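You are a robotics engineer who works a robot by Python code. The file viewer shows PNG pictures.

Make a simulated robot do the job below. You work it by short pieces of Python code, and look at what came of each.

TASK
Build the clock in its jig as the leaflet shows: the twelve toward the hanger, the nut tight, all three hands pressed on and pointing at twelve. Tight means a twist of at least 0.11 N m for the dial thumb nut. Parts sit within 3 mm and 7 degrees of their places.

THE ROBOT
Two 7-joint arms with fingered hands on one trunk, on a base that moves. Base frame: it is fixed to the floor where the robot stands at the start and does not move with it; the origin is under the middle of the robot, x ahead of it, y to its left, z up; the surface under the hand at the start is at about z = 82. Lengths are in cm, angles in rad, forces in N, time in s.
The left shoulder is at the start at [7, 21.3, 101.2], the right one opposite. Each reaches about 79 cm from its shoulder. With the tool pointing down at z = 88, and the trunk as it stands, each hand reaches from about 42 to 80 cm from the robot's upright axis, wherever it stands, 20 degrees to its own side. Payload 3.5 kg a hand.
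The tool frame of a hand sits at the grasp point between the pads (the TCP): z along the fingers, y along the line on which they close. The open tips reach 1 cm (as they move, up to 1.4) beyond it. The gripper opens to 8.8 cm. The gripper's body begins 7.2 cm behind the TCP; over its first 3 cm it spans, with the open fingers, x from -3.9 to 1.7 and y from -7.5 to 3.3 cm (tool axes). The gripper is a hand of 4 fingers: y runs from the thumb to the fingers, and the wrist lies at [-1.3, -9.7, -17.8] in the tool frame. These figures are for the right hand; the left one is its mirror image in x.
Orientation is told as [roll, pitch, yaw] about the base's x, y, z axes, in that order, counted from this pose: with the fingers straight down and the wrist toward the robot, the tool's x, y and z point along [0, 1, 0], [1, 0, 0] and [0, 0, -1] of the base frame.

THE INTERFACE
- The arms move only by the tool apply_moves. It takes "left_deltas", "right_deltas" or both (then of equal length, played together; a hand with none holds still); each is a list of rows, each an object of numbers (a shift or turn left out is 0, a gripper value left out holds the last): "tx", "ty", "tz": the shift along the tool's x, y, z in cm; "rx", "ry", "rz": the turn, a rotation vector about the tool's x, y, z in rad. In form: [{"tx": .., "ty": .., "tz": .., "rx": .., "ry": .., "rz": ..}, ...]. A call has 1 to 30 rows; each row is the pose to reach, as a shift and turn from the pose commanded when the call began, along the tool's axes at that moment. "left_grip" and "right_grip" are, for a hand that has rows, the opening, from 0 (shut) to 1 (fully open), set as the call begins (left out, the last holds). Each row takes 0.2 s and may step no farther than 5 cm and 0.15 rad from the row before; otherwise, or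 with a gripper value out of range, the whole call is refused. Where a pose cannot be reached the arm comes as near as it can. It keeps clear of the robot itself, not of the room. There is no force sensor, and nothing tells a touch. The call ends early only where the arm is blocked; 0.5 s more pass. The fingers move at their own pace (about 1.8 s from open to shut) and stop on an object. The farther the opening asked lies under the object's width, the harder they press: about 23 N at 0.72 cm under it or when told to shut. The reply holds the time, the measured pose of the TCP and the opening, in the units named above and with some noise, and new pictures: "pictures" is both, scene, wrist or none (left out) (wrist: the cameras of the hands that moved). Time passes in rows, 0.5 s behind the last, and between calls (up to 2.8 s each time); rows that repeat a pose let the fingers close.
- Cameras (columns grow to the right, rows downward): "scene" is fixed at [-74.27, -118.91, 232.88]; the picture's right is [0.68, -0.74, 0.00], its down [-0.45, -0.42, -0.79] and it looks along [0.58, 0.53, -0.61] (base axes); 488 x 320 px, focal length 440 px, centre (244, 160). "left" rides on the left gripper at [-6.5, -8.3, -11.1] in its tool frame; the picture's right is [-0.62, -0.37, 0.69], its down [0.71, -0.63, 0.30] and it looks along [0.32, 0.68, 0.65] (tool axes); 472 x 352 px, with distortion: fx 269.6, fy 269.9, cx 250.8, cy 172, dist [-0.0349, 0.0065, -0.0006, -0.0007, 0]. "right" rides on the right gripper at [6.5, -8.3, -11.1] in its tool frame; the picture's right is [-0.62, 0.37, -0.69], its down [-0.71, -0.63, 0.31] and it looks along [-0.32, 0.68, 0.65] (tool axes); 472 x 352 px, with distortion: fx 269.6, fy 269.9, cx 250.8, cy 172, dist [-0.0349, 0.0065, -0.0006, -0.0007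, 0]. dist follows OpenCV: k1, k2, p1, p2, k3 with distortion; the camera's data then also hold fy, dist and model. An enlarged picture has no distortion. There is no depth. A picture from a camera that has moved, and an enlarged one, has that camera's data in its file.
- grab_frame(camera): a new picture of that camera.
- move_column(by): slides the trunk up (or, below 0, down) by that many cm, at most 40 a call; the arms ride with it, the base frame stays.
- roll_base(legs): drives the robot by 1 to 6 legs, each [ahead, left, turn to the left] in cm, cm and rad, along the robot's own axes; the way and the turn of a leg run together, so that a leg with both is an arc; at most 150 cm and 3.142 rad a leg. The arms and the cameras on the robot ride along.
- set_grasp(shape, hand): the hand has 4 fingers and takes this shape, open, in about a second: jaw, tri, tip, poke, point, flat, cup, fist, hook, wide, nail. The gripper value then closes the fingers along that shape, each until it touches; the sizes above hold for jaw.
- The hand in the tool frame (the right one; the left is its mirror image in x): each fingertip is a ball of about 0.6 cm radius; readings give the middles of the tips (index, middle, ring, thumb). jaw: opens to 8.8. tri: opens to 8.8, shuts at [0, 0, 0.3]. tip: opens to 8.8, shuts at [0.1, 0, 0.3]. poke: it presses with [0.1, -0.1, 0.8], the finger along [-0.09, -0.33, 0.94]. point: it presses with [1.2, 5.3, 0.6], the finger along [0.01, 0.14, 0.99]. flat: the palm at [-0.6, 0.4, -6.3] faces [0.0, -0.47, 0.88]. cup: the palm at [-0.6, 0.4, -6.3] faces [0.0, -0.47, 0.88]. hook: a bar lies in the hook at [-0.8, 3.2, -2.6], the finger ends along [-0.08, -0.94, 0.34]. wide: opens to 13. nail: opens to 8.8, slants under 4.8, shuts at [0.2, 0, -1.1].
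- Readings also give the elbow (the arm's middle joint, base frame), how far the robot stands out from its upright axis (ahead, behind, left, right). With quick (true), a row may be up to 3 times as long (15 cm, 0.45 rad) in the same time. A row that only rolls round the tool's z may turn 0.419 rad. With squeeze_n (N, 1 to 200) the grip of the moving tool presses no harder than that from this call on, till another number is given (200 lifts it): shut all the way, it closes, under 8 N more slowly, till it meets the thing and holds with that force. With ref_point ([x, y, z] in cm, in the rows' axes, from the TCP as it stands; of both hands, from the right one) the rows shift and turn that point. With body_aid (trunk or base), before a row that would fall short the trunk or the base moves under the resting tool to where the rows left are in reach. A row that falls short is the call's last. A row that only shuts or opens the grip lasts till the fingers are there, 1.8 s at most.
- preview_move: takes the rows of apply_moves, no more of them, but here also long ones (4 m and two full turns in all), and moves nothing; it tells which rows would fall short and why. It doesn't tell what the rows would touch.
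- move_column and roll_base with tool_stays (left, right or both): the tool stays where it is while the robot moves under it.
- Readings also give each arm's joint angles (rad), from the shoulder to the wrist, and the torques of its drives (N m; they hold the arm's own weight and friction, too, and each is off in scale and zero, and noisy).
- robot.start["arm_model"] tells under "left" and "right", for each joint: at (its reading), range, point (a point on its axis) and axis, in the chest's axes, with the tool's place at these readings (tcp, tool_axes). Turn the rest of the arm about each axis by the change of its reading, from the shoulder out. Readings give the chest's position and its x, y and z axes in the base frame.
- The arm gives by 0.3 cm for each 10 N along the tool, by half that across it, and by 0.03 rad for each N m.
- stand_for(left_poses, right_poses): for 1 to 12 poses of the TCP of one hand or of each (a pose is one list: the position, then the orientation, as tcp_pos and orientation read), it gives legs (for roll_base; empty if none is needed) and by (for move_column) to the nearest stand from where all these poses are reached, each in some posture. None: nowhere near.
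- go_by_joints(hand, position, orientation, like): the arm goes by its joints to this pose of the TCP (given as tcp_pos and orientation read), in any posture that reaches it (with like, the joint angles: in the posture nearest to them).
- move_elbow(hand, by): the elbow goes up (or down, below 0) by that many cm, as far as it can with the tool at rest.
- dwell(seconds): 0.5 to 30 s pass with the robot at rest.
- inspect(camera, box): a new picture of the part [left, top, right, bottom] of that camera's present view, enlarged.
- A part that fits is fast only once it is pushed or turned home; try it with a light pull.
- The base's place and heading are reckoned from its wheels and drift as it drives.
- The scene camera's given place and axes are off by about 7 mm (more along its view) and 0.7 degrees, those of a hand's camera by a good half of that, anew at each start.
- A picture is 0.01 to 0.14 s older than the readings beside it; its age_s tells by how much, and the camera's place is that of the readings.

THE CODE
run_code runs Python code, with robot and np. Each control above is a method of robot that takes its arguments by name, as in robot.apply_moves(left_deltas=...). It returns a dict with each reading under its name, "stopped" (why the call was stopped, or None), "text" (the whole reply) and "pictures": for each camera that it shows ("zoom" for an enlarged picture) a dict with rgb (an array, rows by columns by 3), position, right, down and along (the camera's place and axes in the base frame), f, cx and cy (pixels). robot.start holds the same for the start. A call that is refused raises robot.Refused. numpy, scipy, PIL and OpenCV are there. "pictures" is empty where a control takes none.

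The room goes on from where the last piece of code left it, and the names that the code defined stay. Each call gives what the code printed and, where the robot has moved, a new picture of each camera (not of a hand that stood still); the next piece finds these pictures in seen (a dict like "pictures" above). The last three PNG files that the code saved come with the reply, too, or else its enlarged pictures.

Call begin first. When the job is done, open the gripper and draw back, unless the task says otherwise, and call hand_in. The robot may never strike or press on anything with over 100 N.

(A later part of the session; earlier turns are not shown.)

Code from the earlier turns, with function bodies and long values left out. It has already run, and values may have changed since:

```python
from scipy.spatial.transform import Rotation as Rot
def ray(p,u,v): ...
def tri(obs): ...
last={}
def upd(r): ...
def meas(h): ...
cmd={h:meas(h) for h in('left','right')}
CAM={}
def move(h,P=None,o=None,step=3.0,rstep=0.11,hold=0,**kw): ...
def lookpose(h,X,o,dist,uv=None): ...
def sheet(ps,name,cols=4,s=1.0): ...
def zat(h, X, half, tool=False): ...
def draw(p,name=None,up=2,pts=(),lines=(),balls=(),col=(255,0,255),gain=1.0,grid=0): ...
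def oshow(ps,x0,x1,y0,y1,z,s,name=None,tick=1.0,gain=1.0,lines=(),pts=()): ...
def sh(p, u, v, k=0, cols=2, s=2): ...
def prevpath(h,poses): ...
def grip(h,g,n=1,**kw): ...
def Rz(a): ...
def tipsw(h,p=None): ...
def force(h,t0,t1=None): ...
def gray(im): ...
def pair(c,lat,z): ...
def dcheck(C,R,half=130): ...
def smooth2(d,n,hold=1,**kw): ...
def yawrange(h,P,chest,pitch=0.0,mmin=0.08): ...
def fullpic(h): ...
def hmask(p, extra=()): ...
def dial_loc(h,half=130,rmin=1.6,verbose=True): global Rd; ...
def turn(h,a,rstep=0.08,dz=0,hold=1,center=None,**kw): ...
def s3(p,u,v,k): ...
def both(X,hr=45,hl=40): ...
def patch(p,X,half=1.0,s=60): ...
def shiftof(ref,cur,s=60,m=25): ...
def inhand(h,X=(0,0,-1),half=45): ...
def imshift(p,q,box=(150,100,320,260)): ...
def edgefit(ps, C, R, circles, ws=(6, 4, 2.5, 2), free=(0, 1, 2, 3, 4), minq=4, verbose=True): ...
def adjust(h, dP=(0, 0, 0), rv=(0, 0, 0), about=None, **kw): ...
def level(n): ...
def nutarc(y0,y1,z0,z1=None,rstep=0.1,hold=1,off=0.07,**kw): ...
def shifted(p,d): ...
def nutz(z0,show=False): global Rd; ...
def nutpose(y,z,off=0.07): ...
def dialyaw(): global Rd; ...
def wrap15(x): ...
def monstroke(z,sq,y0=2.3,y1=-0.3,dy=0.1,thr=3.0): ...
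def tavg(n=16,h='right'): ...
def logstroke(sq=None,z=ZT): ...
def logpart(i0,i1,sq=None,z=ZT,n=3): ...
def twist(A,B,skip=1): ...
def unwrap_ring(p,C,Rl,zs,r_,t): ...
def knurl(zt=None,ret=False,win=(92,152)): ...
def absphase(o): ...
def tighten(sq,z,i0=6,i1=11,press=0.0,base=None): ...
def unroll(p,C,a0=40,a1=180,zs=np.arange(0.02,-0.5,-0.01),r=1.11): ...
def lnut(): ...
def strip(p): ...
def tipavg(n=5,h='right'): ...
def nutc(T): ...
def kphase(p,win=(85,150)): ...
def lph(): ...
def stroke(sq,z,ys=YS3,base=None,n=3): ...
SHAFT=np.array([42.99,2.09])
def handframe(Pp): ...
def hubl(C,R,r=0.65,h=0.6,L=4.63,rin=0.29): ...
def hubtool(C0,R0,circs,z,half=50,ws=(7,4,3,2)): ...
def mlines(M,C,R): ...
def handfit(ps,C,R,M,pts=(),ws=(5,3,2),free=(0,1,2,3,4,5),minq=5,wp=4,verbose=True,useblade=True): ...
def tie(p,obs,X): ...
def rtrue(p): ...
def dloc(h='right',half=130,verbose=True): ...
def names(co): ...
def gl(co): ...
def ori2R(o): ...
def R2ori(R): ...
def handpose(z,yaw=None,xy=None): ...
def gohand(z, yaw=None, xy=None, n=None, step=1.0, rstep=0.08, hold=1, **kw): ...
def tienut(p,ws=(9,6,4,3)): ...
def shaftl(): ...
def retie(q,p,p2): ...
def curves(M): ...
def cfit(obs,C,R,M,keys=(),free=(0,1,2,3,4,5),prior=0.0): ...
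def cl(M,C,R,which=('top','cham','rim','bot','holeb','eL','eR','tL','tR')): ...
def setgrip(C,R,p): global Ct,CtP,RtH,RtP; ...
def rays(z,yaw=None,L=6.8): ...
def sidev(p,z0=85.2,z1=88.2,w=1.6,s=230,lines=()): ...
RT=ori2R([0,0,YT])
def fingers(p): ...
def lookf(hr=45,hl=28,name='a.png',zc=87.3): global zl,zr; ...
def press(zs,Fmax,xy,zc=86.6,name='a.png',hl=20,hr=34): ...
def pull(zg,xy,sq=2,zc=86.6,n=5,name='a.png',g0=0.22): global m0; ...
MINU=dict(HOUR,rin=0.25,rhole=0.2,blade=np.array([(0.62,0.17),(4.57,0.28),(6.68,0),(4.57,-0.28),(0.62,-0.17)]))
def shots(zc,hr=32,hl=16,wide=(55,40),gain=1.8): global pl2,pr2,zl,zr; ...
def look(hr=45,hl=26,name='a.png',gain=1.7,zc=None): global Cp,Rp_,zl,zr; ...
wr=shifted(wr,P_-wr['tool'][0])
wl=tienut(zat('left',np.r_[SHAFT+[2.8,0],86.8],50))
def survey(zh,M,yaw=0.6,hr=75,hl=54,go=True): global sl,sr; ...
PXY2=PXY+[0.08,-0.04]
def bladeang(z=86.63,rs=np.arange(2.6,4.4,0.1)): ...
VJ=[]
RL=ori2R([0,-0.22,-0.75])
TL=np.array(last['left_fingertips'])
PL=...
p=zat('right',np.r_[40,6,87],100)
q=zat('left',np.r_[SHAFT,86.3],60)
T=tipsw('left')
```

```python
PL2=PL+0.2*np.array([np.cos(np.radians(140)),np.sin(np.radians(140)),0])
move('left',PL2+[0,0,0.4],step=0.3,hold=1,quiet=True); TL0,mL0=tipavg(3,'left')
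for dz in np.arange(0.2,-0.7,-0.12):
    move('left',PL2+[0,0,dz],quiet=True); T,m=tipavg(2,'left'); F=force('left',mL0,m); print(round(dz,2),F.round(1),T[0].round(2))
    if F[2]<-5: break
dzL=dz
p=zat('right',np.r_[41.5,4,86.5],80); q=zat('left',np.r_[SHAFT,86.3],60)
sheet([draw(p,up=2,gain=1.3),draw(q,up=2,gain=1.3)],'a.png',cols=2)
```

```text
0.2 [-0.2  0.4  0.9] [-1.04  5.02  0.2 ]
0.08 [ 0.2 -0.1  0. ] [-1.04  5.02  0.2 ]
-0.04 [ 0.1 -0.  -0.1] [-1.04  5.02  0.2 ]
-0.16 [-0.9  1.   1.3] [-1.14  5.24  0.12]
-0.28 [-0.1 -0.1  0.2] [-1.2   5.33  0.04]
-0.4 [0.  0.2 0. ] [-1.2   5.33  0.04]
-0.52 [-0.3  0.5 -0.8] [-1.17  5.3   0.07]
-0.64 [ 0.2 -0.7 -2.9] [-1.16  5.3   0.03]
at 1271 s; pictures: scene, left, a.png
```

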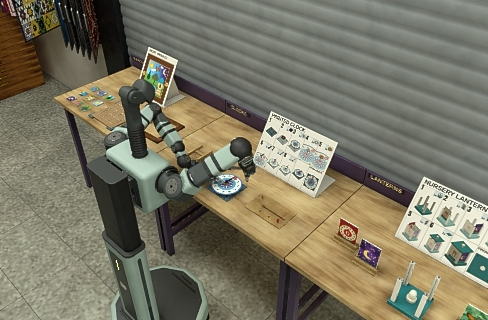

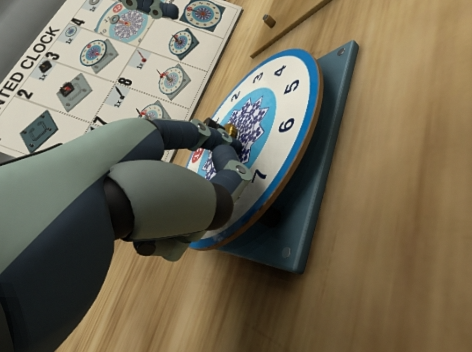

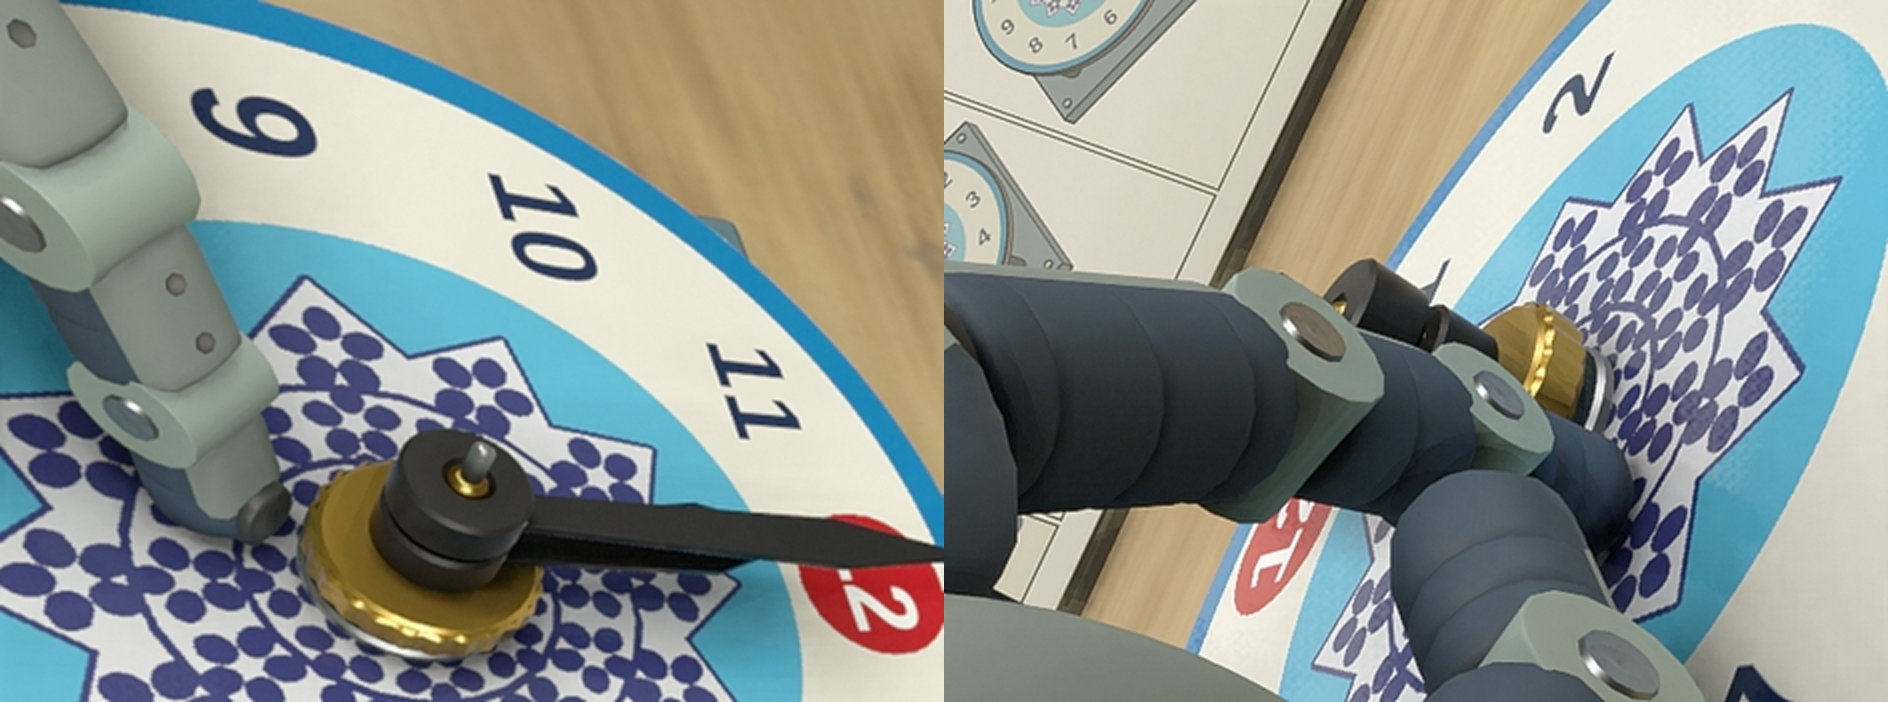

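```python
YQ=1.0; RQ=ori2R([0,0,YQ]); QXY=SHAFT-(RQ@[0.06,-0.03,0])[:2]-[0.04,0.06]
move('right',[46,-3,93],RQ,step=1.5,grip=0.24,squeeze_n=5,quiet=True); move('right',np.r_[QXY,90.5],step=1.0,quiet=True); move('right',np.r_[QXY,87.4],step=0.5,hold=2); T0,m0=tipavg(3); print(T0[[0,3]].round(2).tolist(),force('left',mL0).round(1))
p=zat('right',np.r_[SHAFT+[0.5,0],86.8],55); q=zat('left',np.r_[SHAFT,87],70)
sheet([draw(p,up=2,gain=1.5,lines=cl(MINU,np.r_[SHAFT,87.2],Rz(np.radians(-6.5)),('top','bot','eL','eR'))),draw(q,up=2,gain=1.3)],'a.png',cols=2)
```

```text
right at [43.1, 2.11, 87.28] [0.0, 0.0, 0.994] open 1.81 err [ 0.083  0.087 -0.12 ] [ 0.    -0.    -0.006]
[[0.02, 1.59, 0.46], [-0.01, -1.75, 0.43]] [ 0.4 -0.8 -4.1]
at 1277 s; pictures: scene, right, a.png
```

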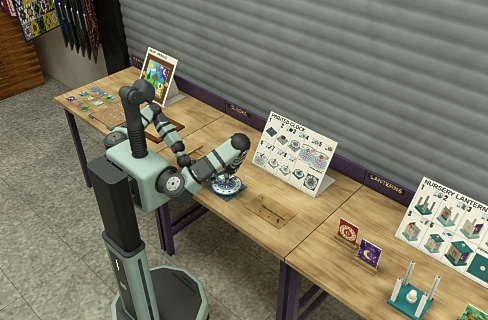

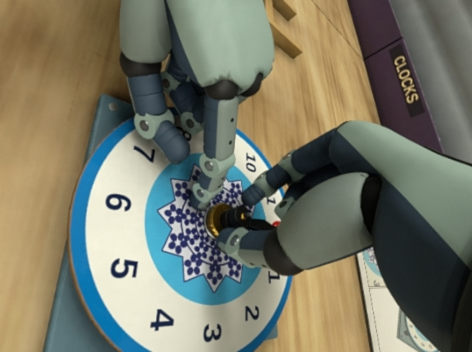

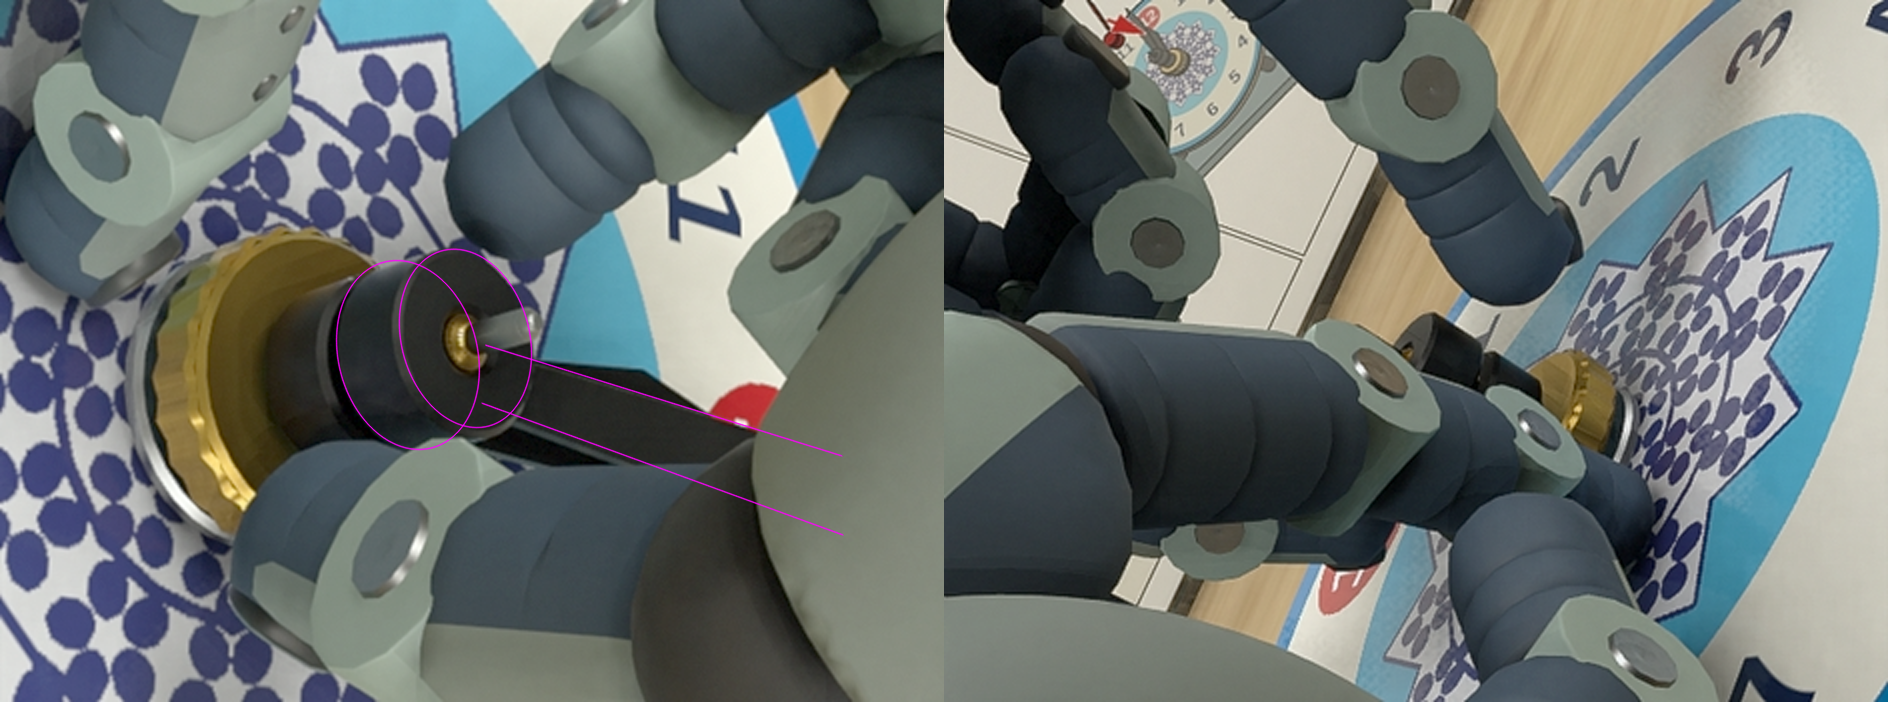

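```python
for i in range(6):
    T,m=tipavg(2,'left'); F=force('left',mL0,m); print(round(dzL,2),F.round(1),T[0].round(2))
    if F[2]<-9: break
    dzL-=0.12; move('left',PL2+[0,0,dzL],quiet=True,tol=1.3)
T0,m0=tipavg(3)
grip('right',0.0,5,squeeze_n=10); upd(robot.dwell(seconds=1.5)); T,m=tipavg(3); print('grip',last['right_opening'],T[[0,3]].round(2).tolist(),force('right',m0,m).round(1))
p=zat('right',np.r_[SHAFT+[0.3,0],86.8],50); q=zat('left',np.r_[SHAFT,86.8],40)
sheet([draw(p,up=2,gain=1.6),draw(q,up=2,gain=1.5)],'a.png',cols=2)
```

```text
-0.64 [-0.8  0.8 -2.2] [-1.19  5.29 -0.04]
-0.76 [-1.1  0.1 -4.2] [-1.19  5.32 -0.04]
-0.88 [-1.3  0.2 -4.7] [-1.19  5.32 -0.04]
-1.0 [-1.1 -0.3 -6.3] [-1.19  5.32 -0.04]
-1.12 [-0.3 -0.7 -8.3] [-1.19  5.32 -0.04]
-1.24 [-1.   1.3 -7.8] [-1.23  5.34 -0.06]
grip 0.44 [[0.12, 0.92, 0.36], [-0.04, -1.09, 0.12]] [-0.  -2.5 -0. ]
at 1294 s; pictures: scene, right, a.png
```

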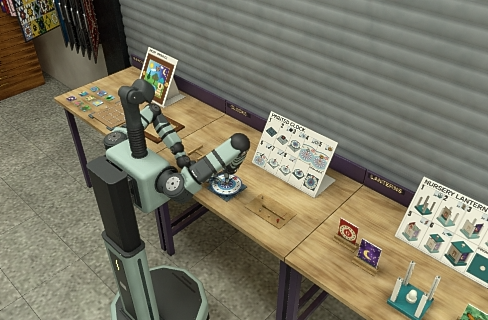

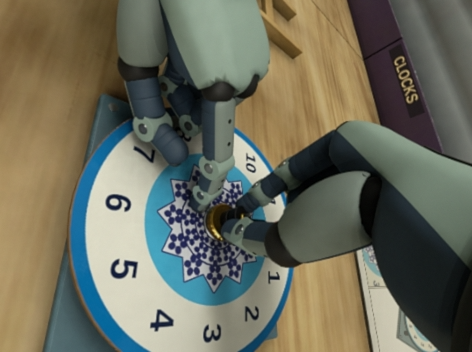

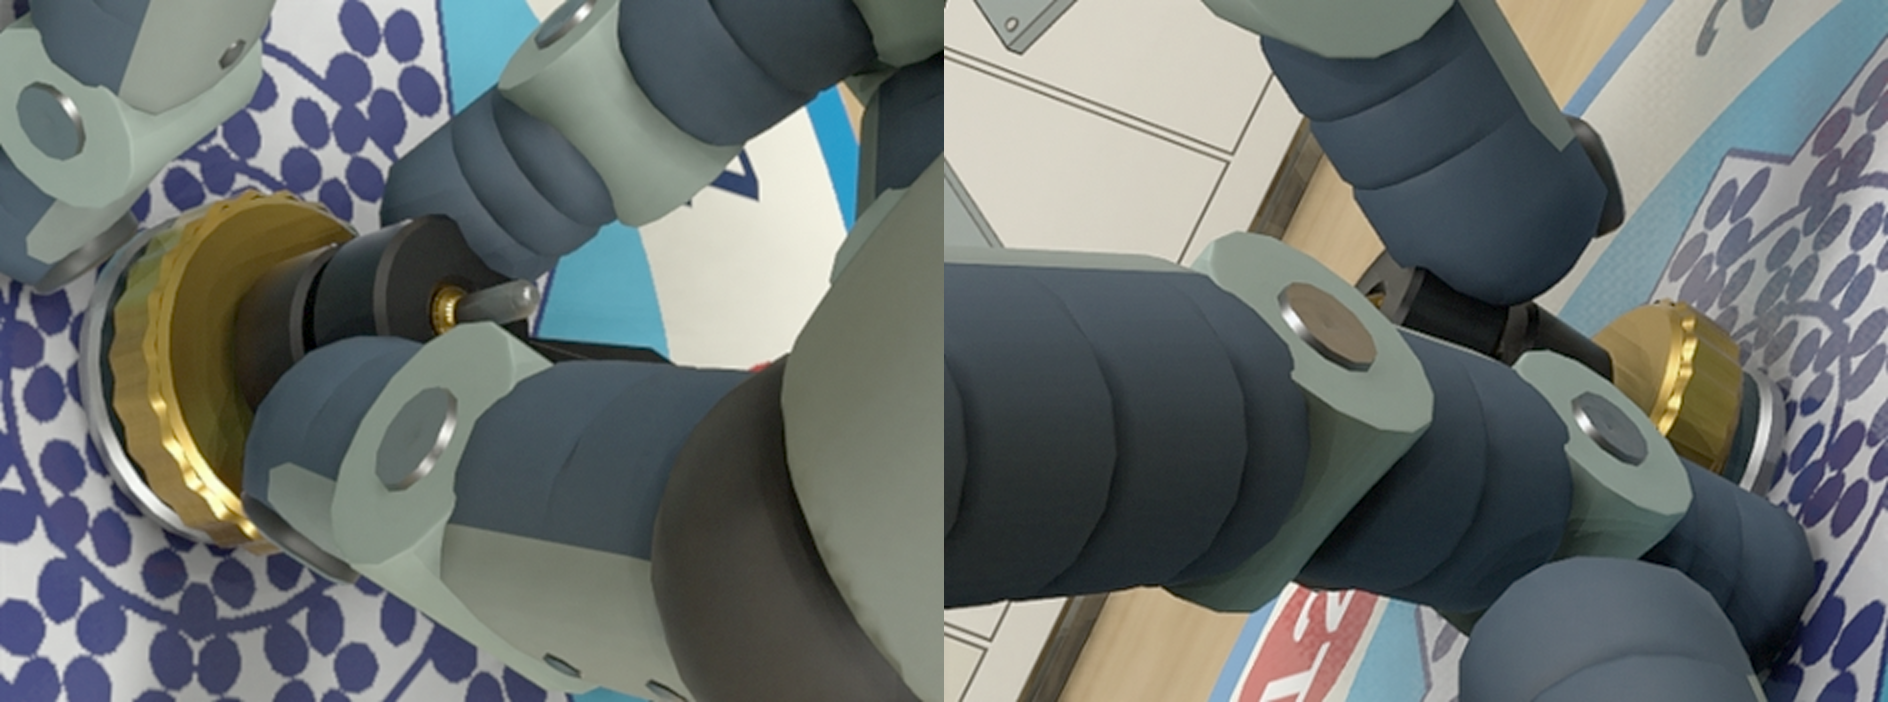

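```python
zq=87.4; ims=[zat('right',np.r_[SHAFT,86.7],36)]; iml=[zat('left',np.r_[SHAFT,86.6],30)]; Fs=[]
for k in range(1,9):
    zq+=0.06; move('right',np.r_[QXY,zq],quiet=True,tol=1.2); T,m=tipavg(2); F=force('right',m0,m); Fs.append(F[2]); print(round(zq,2),meas('right')[0],F.round(1),'left',force('left',mL0).round(1),last['right_opening'],T[[0,3]].round(2).tolist())
    ims.append(zat('right',np.r_[SHAFT,86.7],36)); iml.append(zat('left',np.r_[SHAFT,86.6],30))
    if F[2]>8 or (max(Fs)>2 and F[2]<0.5*max(Fs)) or last['right_opening']<0.25: break
k=np.unique(np.linspace(0,len(ims)-1,4).round().astype(int)); sheet([draw(q[i],up=1,gain=1.7) for q in(ims,iml) for i in k],'a.png',cols=len(k))
```

```text
87.46 [42.81  2.25 87.3 ] [-0.3 -2.   0.6] left [ -0.2   0.8 -11.6] 0.41 [[0.12, 0.92, 0.36], [-0.04, -1.09, 0.12]]
87.52 [42.91  2.16 87.25] [-0.6 -2.2  1.3] left [ -1.1   1.4 -10.8] 0.41 [[0.12, 0.92, 0.36], [-0.04, -1.09, 0.12]]
87.58 [43.11  2.21 87.35] [-1.1 -1.9  2.7] left [ -0.1   1.  -11.2] 0.41 [[0.18, 0.92, 0.37], [0.16, -1.04, 0.26]]
87.64 [43.12  2.2  87.35] [-1.7 -1.8  2.4] left [ -0.5   1.5 -11. ] 0.41 [[0.24, 0.91, 0.38], [0.21, -1.06, 0.34]]
87.7 [43.14  2.19 87.39] [-1.6 -2.   3.7] left [-1.2  1.8 -8.9] 0.41 [[0.24, 0.91, 0.38], [0.22, -1.06, 0.34]]
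87.76 [43.1   2.17 87.65] [-2.3 -1.6  0.7] left [ -0.4   1.2 -10.2] 0.44 [[0.14, 0.85, 0.42], [0.24, -1.07, 0.34]]
at 1302 s; pictures: scene, right, a.png
```

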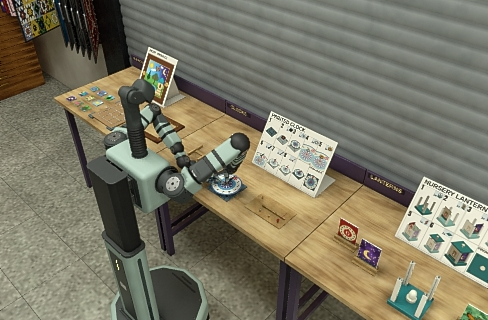

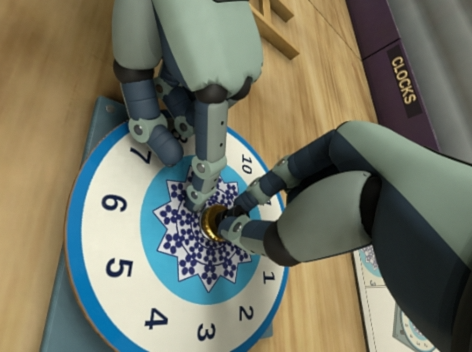

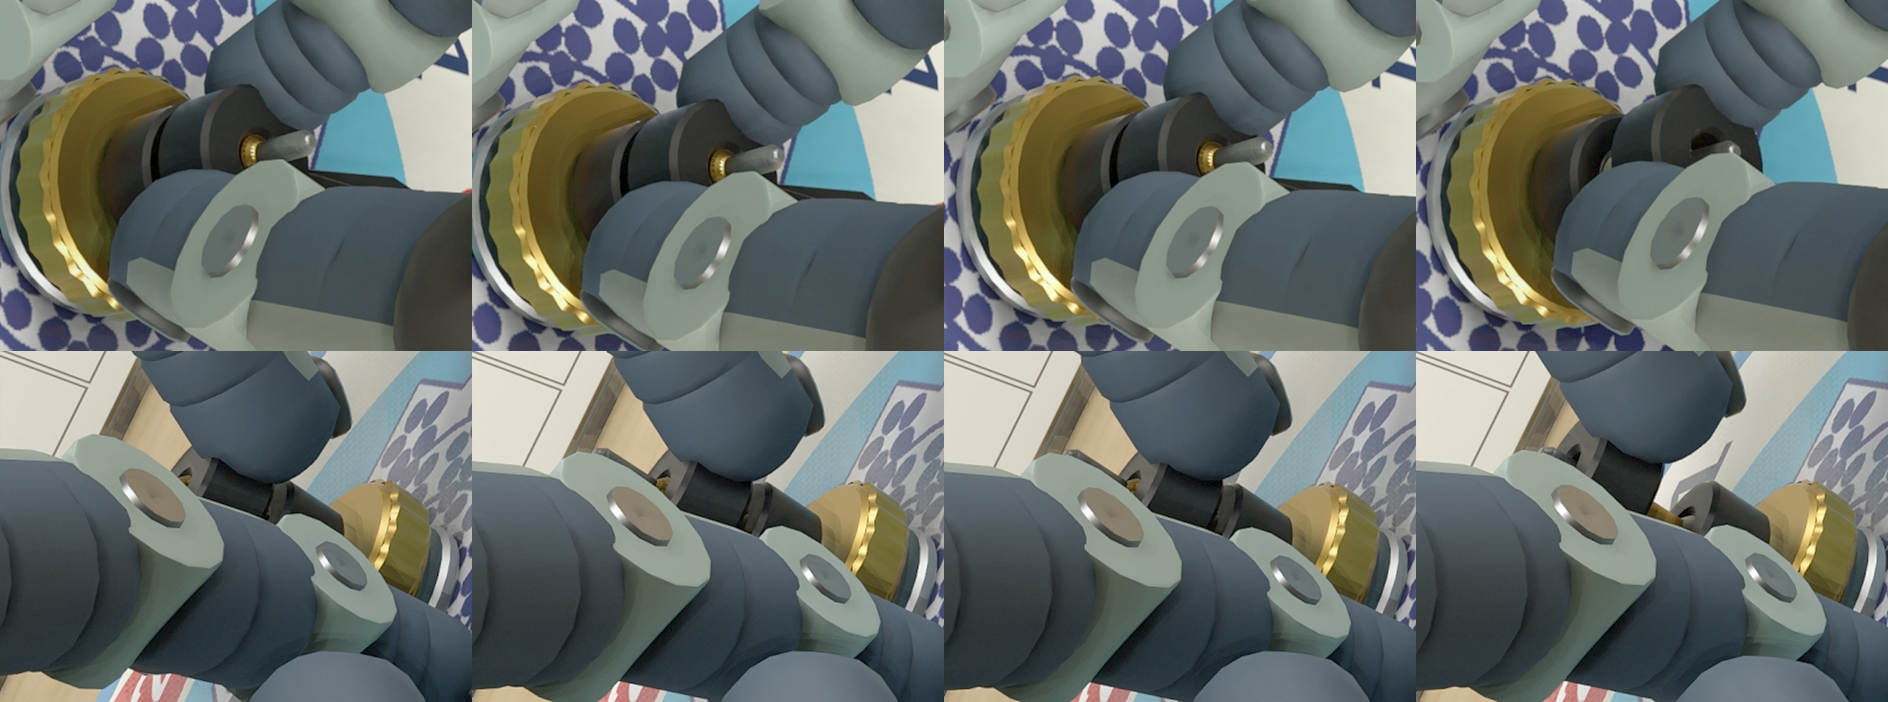

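```python
QXY2=QXY+[0.07,0.05]; move('right',np.r_[QXY2,zq],quiet=True,tol=1.2); T,m=tipavg(2); print(force('right',m0,m).round(1),T[[0,3]].round(2).tolist())
p=zat('right',np.r_[SHAFT+[1,0],86.8],75); q=zat('left',np.r_[SHAFT+[1,0],86.8],70)
sheet([draw(p,up=2,gain=1.6),draw(q,up=2,gain=1.5)],'a.png',cols=2)
```

```text
[-2.  -1.1 -0.3] [[0.14, 0.85, 0.42], [0.24, -1.07, 0.34]]
at 1304 s; pictures: scene, left, a.png
```

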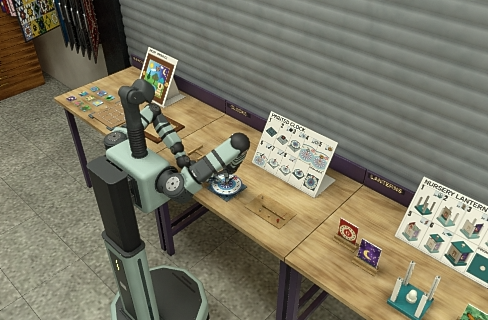

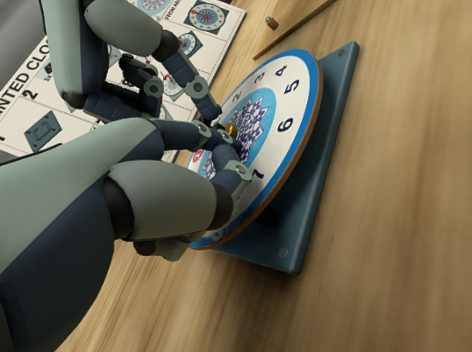

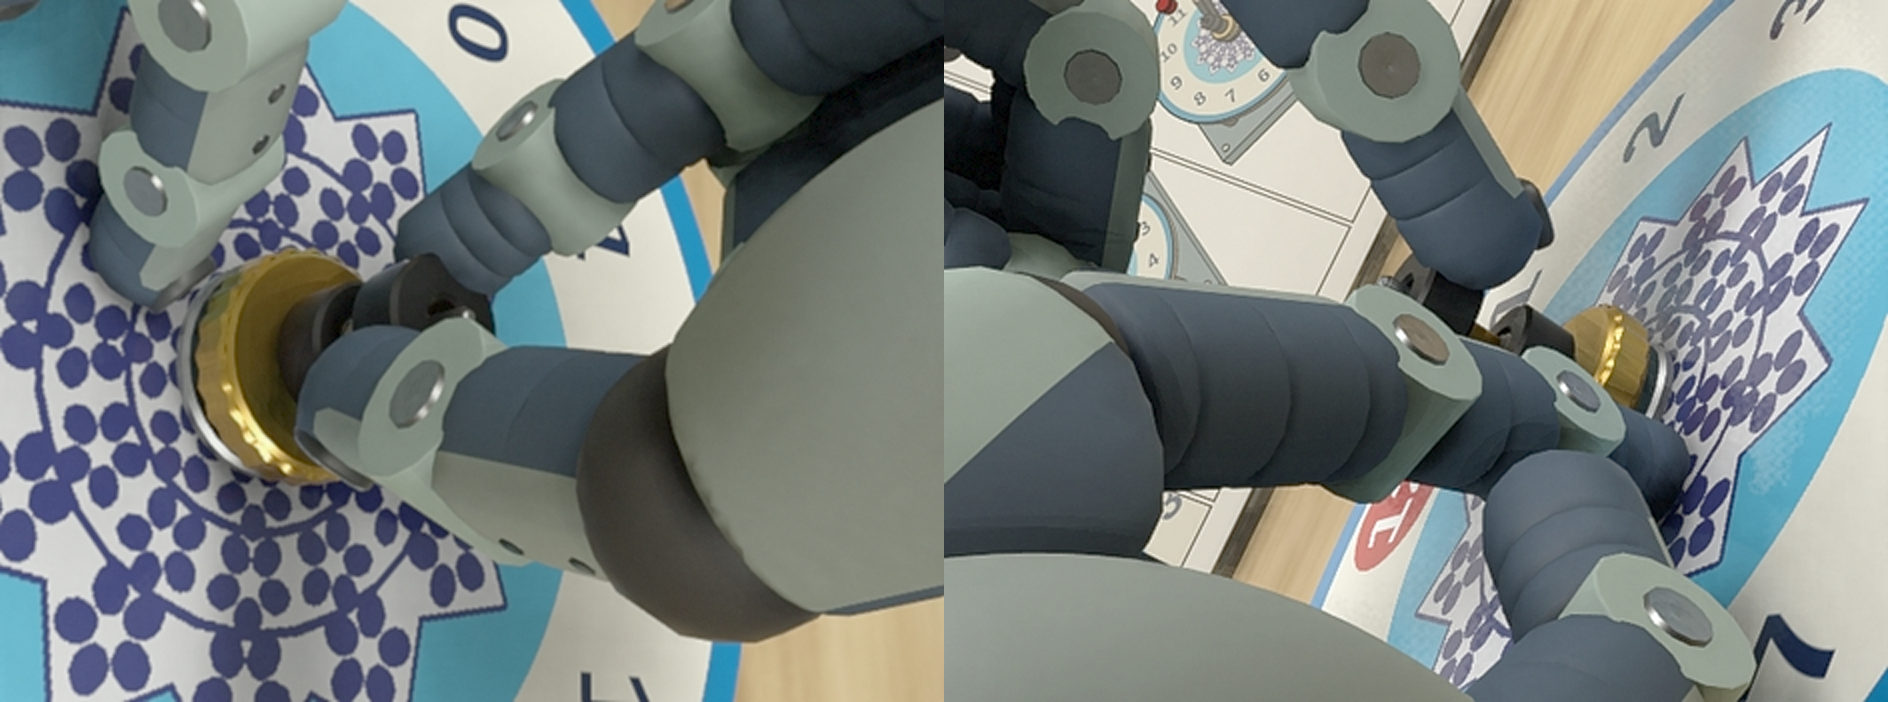

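```python
grip('right',0.22,4,squeeze_n=5); upd(robot.dwell(seconds=0.5)); p=zat('right',np.r_[SHAFT+[1,0],86.8],75); draw(p,'b.png',up=2,gain=1.6)
move('right',np.r_[QXY2,88.8],step=0.4,quiet=True); move('right',np.r_[QXY2,92],step=1,quiet=True); move('right',[46,-5,93],[0,0,0.6],quiet=True)
move('left',PL2+[0,0,0.3],step=0.3,quiet=True,tol=1.3); move('left',PL2+[-0.6,0.6,4],step=1,quiet=True); move('left',[37.6,17.3,90.4],[0,-0.45,-0.62],step=1.5,rstep=0.06,hold=2,quiet=True)
survey(87.2,MINU)
```

```text
true [45.605 -6.928 92.365] true-read [ 0.1   -0.039  0.054] true-cmd [ 0.105  0.065 -0.204] dial rpy [ 0.03  0.16 -2.41] corr 0.9
at 1317 s; pictures: scene, right, left, b.png, a.png
```

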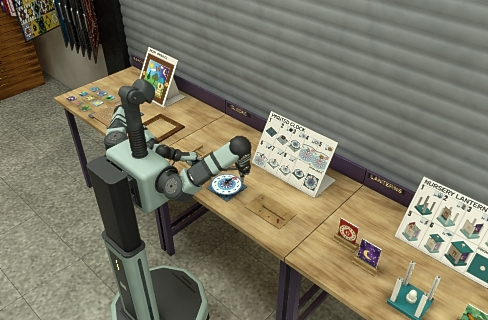

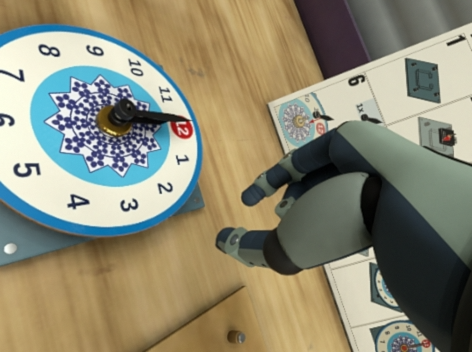

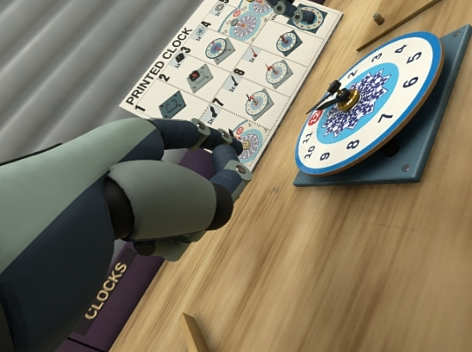

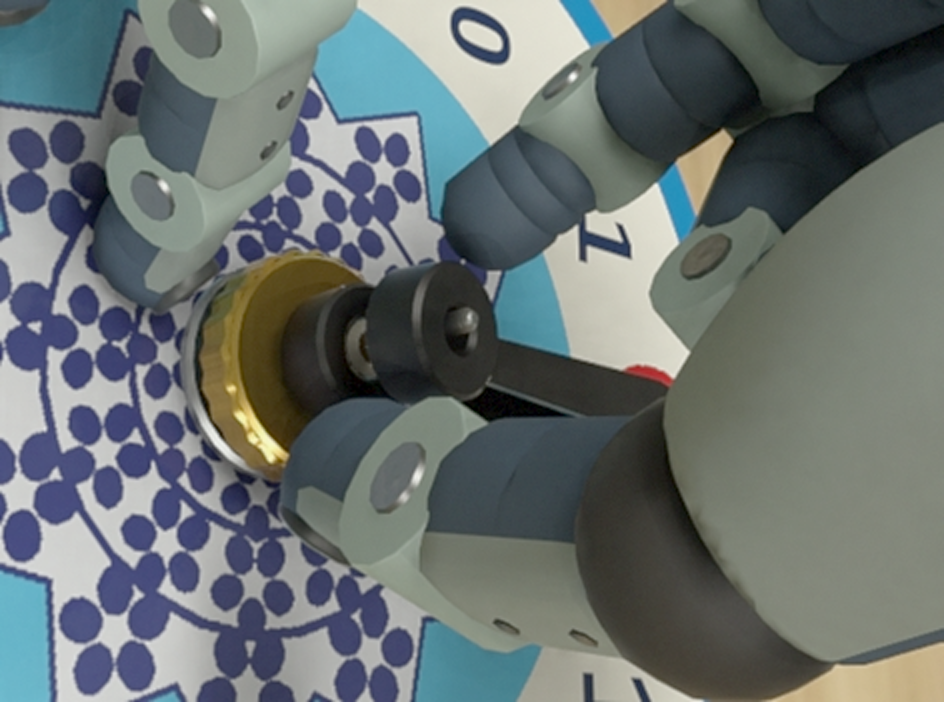

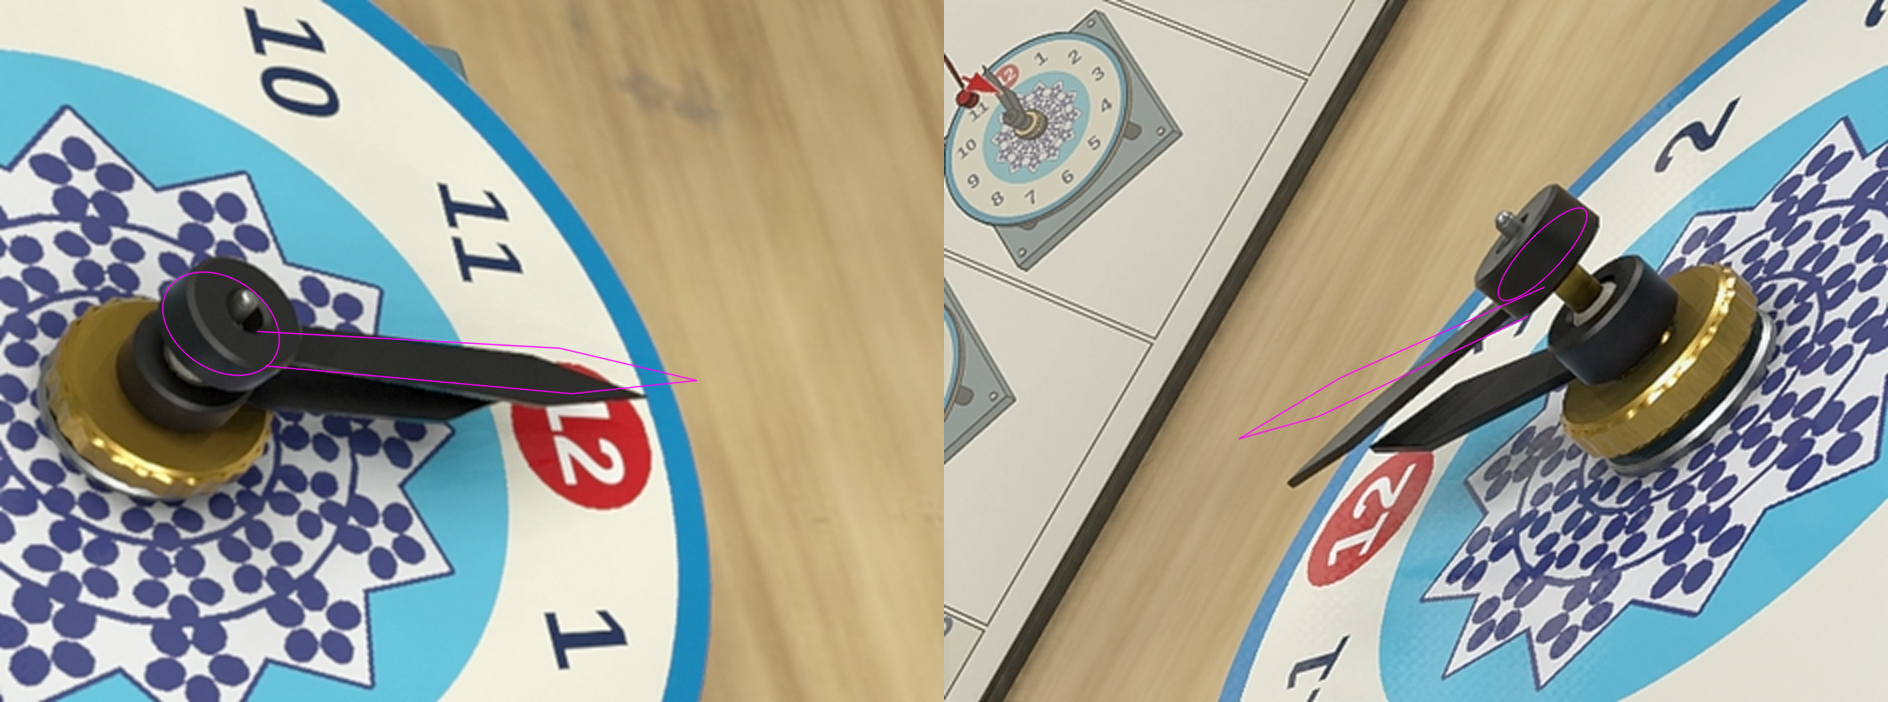

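```python
X,e=tri([sh(sr,645,396,0),sh(sl,1290,485,1)]); print('minute tip',X,e,np.degrees(np.arctan2(*(X[:2]-SHAFT)[::-1])))
X,e=tri([sh(sr,250,310,0),sh(sl,1511,228,1)]); print('hub top',X,e)
move('right',np.r_[PXY2,91],RT,grip=0.24,squeeze_n=4,quiet=True); move('right',np.r_[PXY2,87.85],step=0.6,hold=2); T0,m0=tipavg(3); print(T0[[0,3]].round(2).tolist())
lookf(zc=87.2,hr=50,hl=36)
```

```text
minute tip [49.458  1.98  85.806] [0.0, 0.0] -0.9733202140696925
hub top [43.101  2.03  87.618] [0.013, 0.013]
right at [42.95, 2.25, 87.61] [0.002, 0.003, 1.518] open 1.96 err [-0.075  0.207 -0.24 ] [-0.003  0.002 -0.002]
[[0.11, 1.62, 0.39], [-0.02, -1.79, 0.23]]
true [43.1    2.167 87.798] true-read [ 0.115 -0.081  0.089] true-cmd [ 0.075  0.124 -0.052] dial rpy [-0.14  0.2  -2.35] corr 0.96
tips [43.075  3.789 87.403] [43.026  0.378 87.573] mid [43.05   2.084 87.488]
at 1322 s; pictures: scene, right, a.png
```

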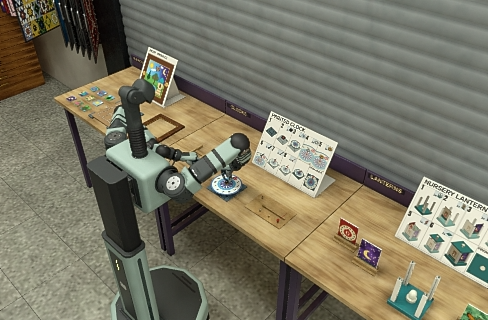

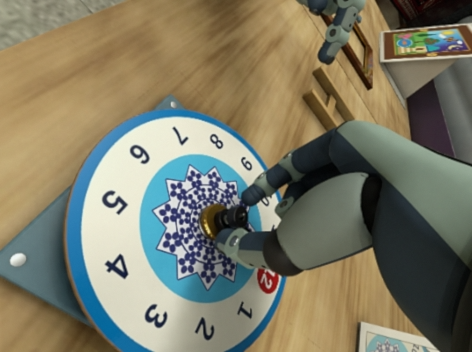

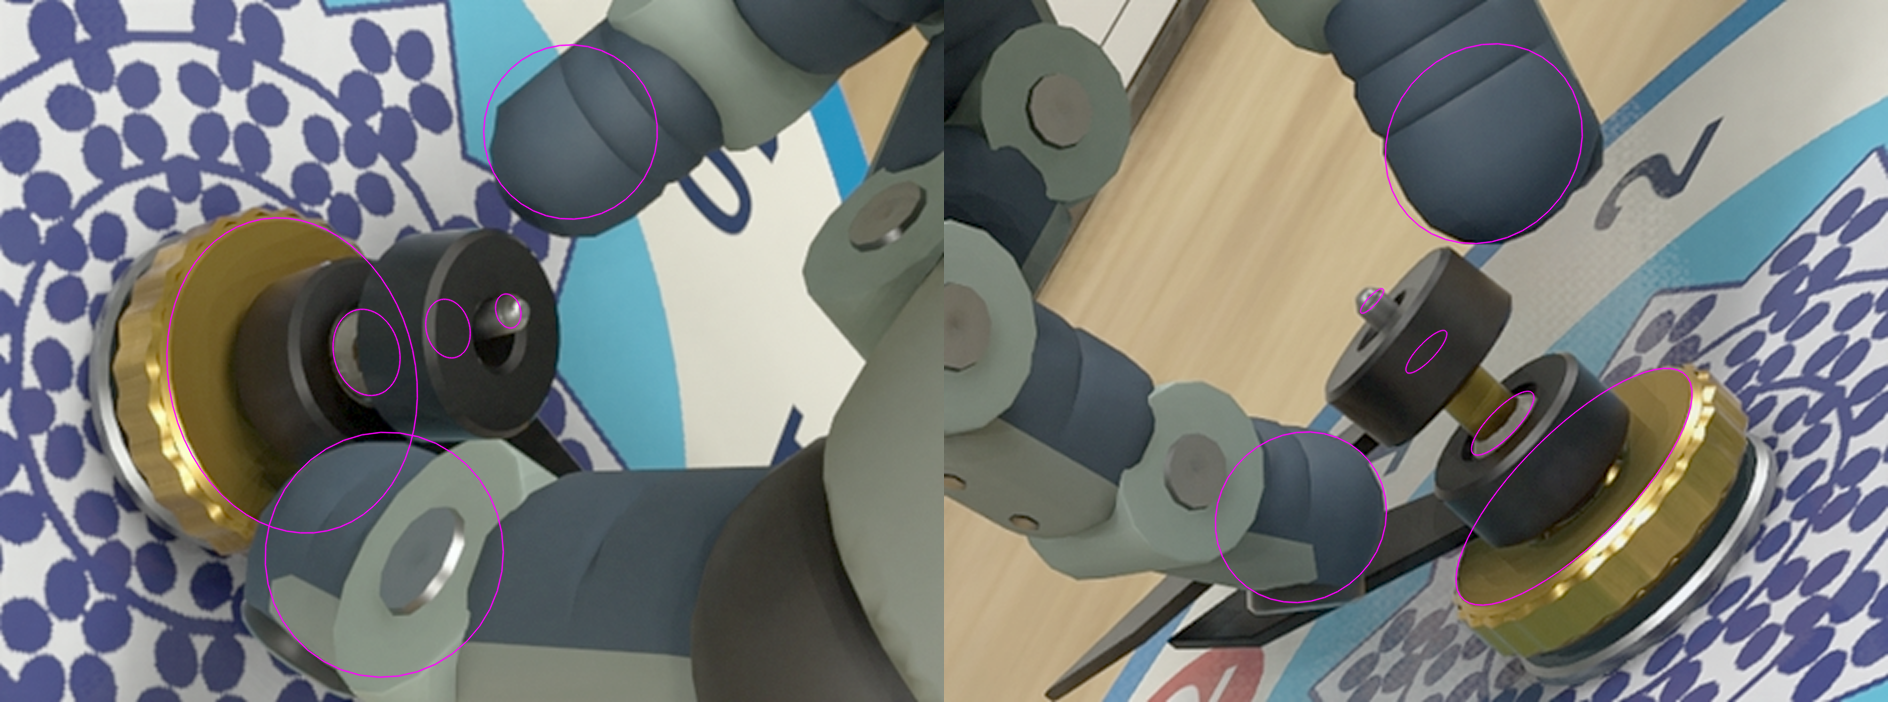

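```python
GXY=PXY2+[-0.01,-0.03]; move('right',np.r_[GXY,87.77],quiet=True); T0,m0=tipavg(2)
grip('right',0.0,5,squeeze_n=3); upd(robot.dwell(seconds=2)); T,m=tipavg(2); print('grip',last['right_opening'],T[[0,3]].round(2).tolist(),force('right',m0,m).round(1))
def view2(zh,M=MINU,hr=55,hl=44,name='a.png'):
    global wr,wl
    P_,eu,q=dloc(); wr=zat('right',np.r_[SHAFT+[1.0,0],87],hr); wr=shifted(wr,P_-wr['tool'][0]); wl=tienut(zat('left',np.r_[SHAFT+[2.8,0],86.8],hl))
    sheet([draw(p,up=2,gain=1.6,lines=cl(M,np.r_[SHAFT,zh],Rz(np.radians(-1.3)),('top','eL','eR','tL','tR'))) for p in(wr,wl)],name,cols=2)
view2(87.6)
```

```text
grip 0.51 [[0.17, 1.03, 0.37], [0.04, -1.14, 0.28]] [ 0.  -0.3 -0.1]
true [43.031  2.192 87.686] true-read [ 0.024 -0.051  0.044] true-cmd [ 0.016  0.179 -0.084] dial rpy [-0.18  0.2  -2.29] corr 0.97
at 1329 s; pictures: scene, right, a.png
```

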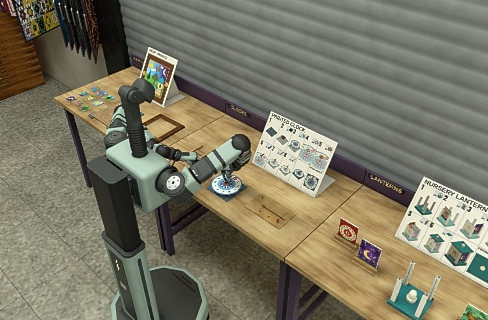

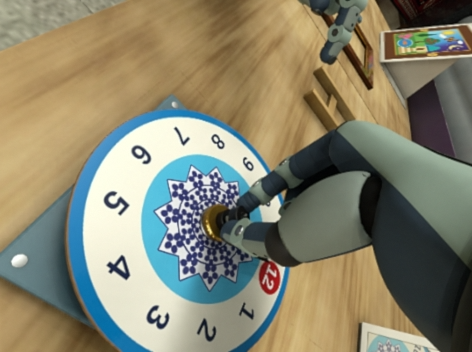

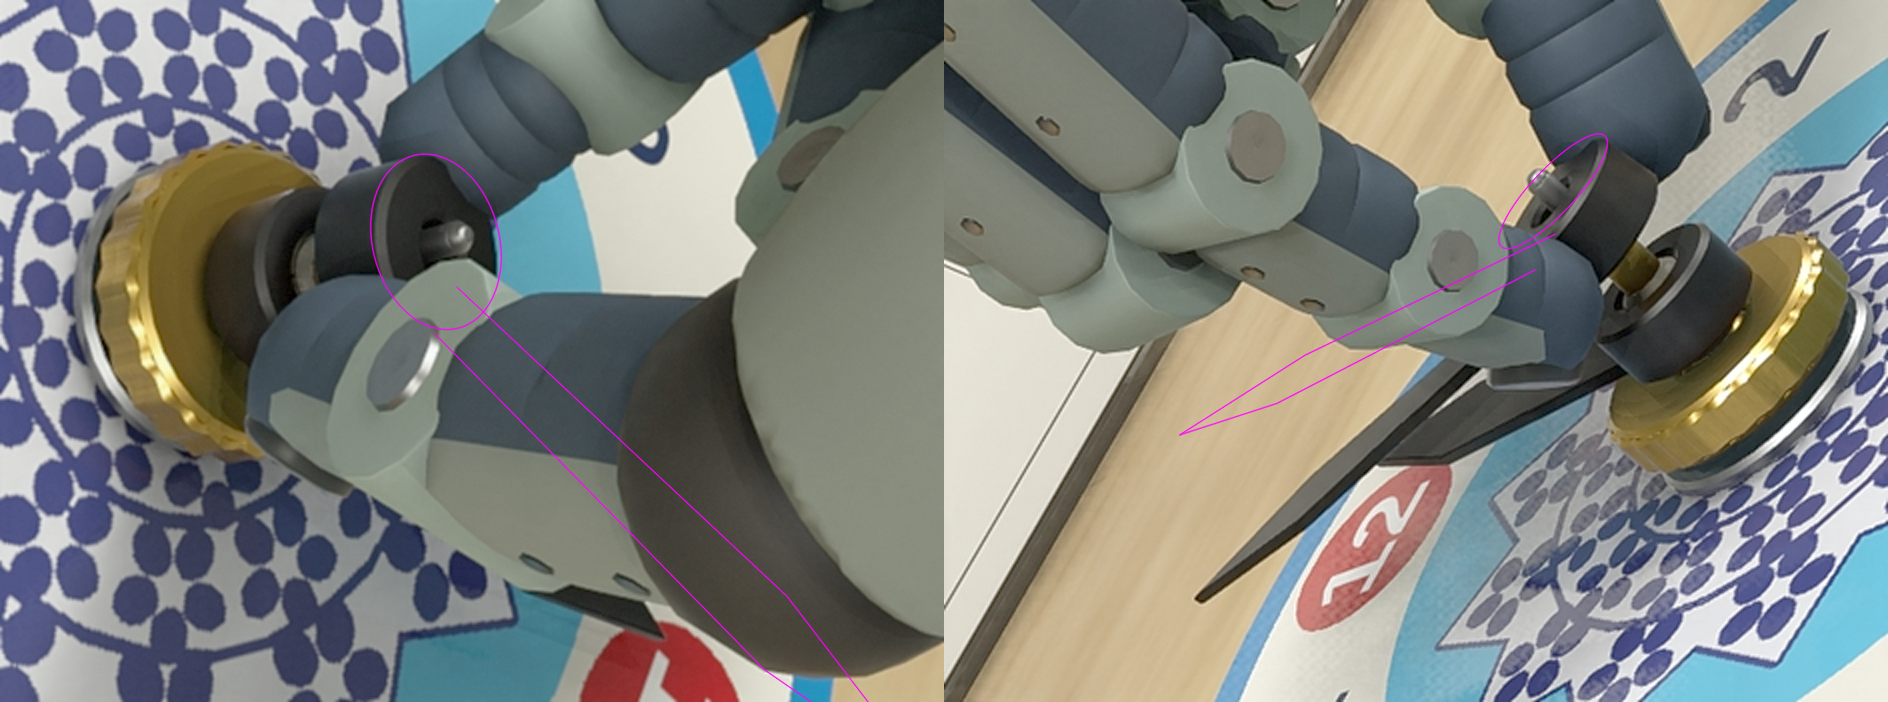

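```python
def tipsolve(ob,Cb,L=6.57):
    o,d=ray(*ob); w=o-np.array(Cb); b=w@d; t=-b+np.sqrt(b*b-(w@w-L*L)); v=o+t*d-Cb
    az,el=np.degrees(np.arctan2(v[1],v[0])),np.degrees(np.arcsin(v[2]/L)); print('tip',o+t*d,'dir',round(az,1),'elev',round(el,1)); return az,el
az,el=tipsolve(sh(wl,1198,598,1),np.r_[42.98,2.09,87.58-0.55])
Rh=Rz(np.radians(az))@Rot.from_rotvec([0,-np.radians(el),0]).as_matrix(); Ch=np.r_[42.99,2.09,87.27]+Rh[:,2]*0.31
Pc,Rc=cmd['right']; Ct=Rc.T@(Ch-Pc); RtH=Rc.T@Rh; DY=np.radians(-1.3); print(Ct,R2ori(handpose(87.58)[1]))
gohand(87.58,xy=SHAFT,rstep=0.04,hold=1,quiet=True); T,m=tipavg(2); print(force('right',m0,m).round(1),T[[0,3]].round(2).tolist())
view2(87.58)
```

```text
tip [49.319  3.549 86.107] dir 13.0 elev -8.1
[-0.013  0.087  0.193] [-0.136 -0.038  1.274]
[ 0.8  2.1 -3. ] [[0.14, 1.01, 0.37], [0.04, -1.14, 0.28]]
true [42.964  2.201 87.602] true-read [ 0.034 -0.037 -0.055] true-cmd [ 0.039  0.19  -0.164] dial rpy [-0.22  0.18 -2.68] corr 0.98
at 1332 s; pictures: scene, right, a.png
```

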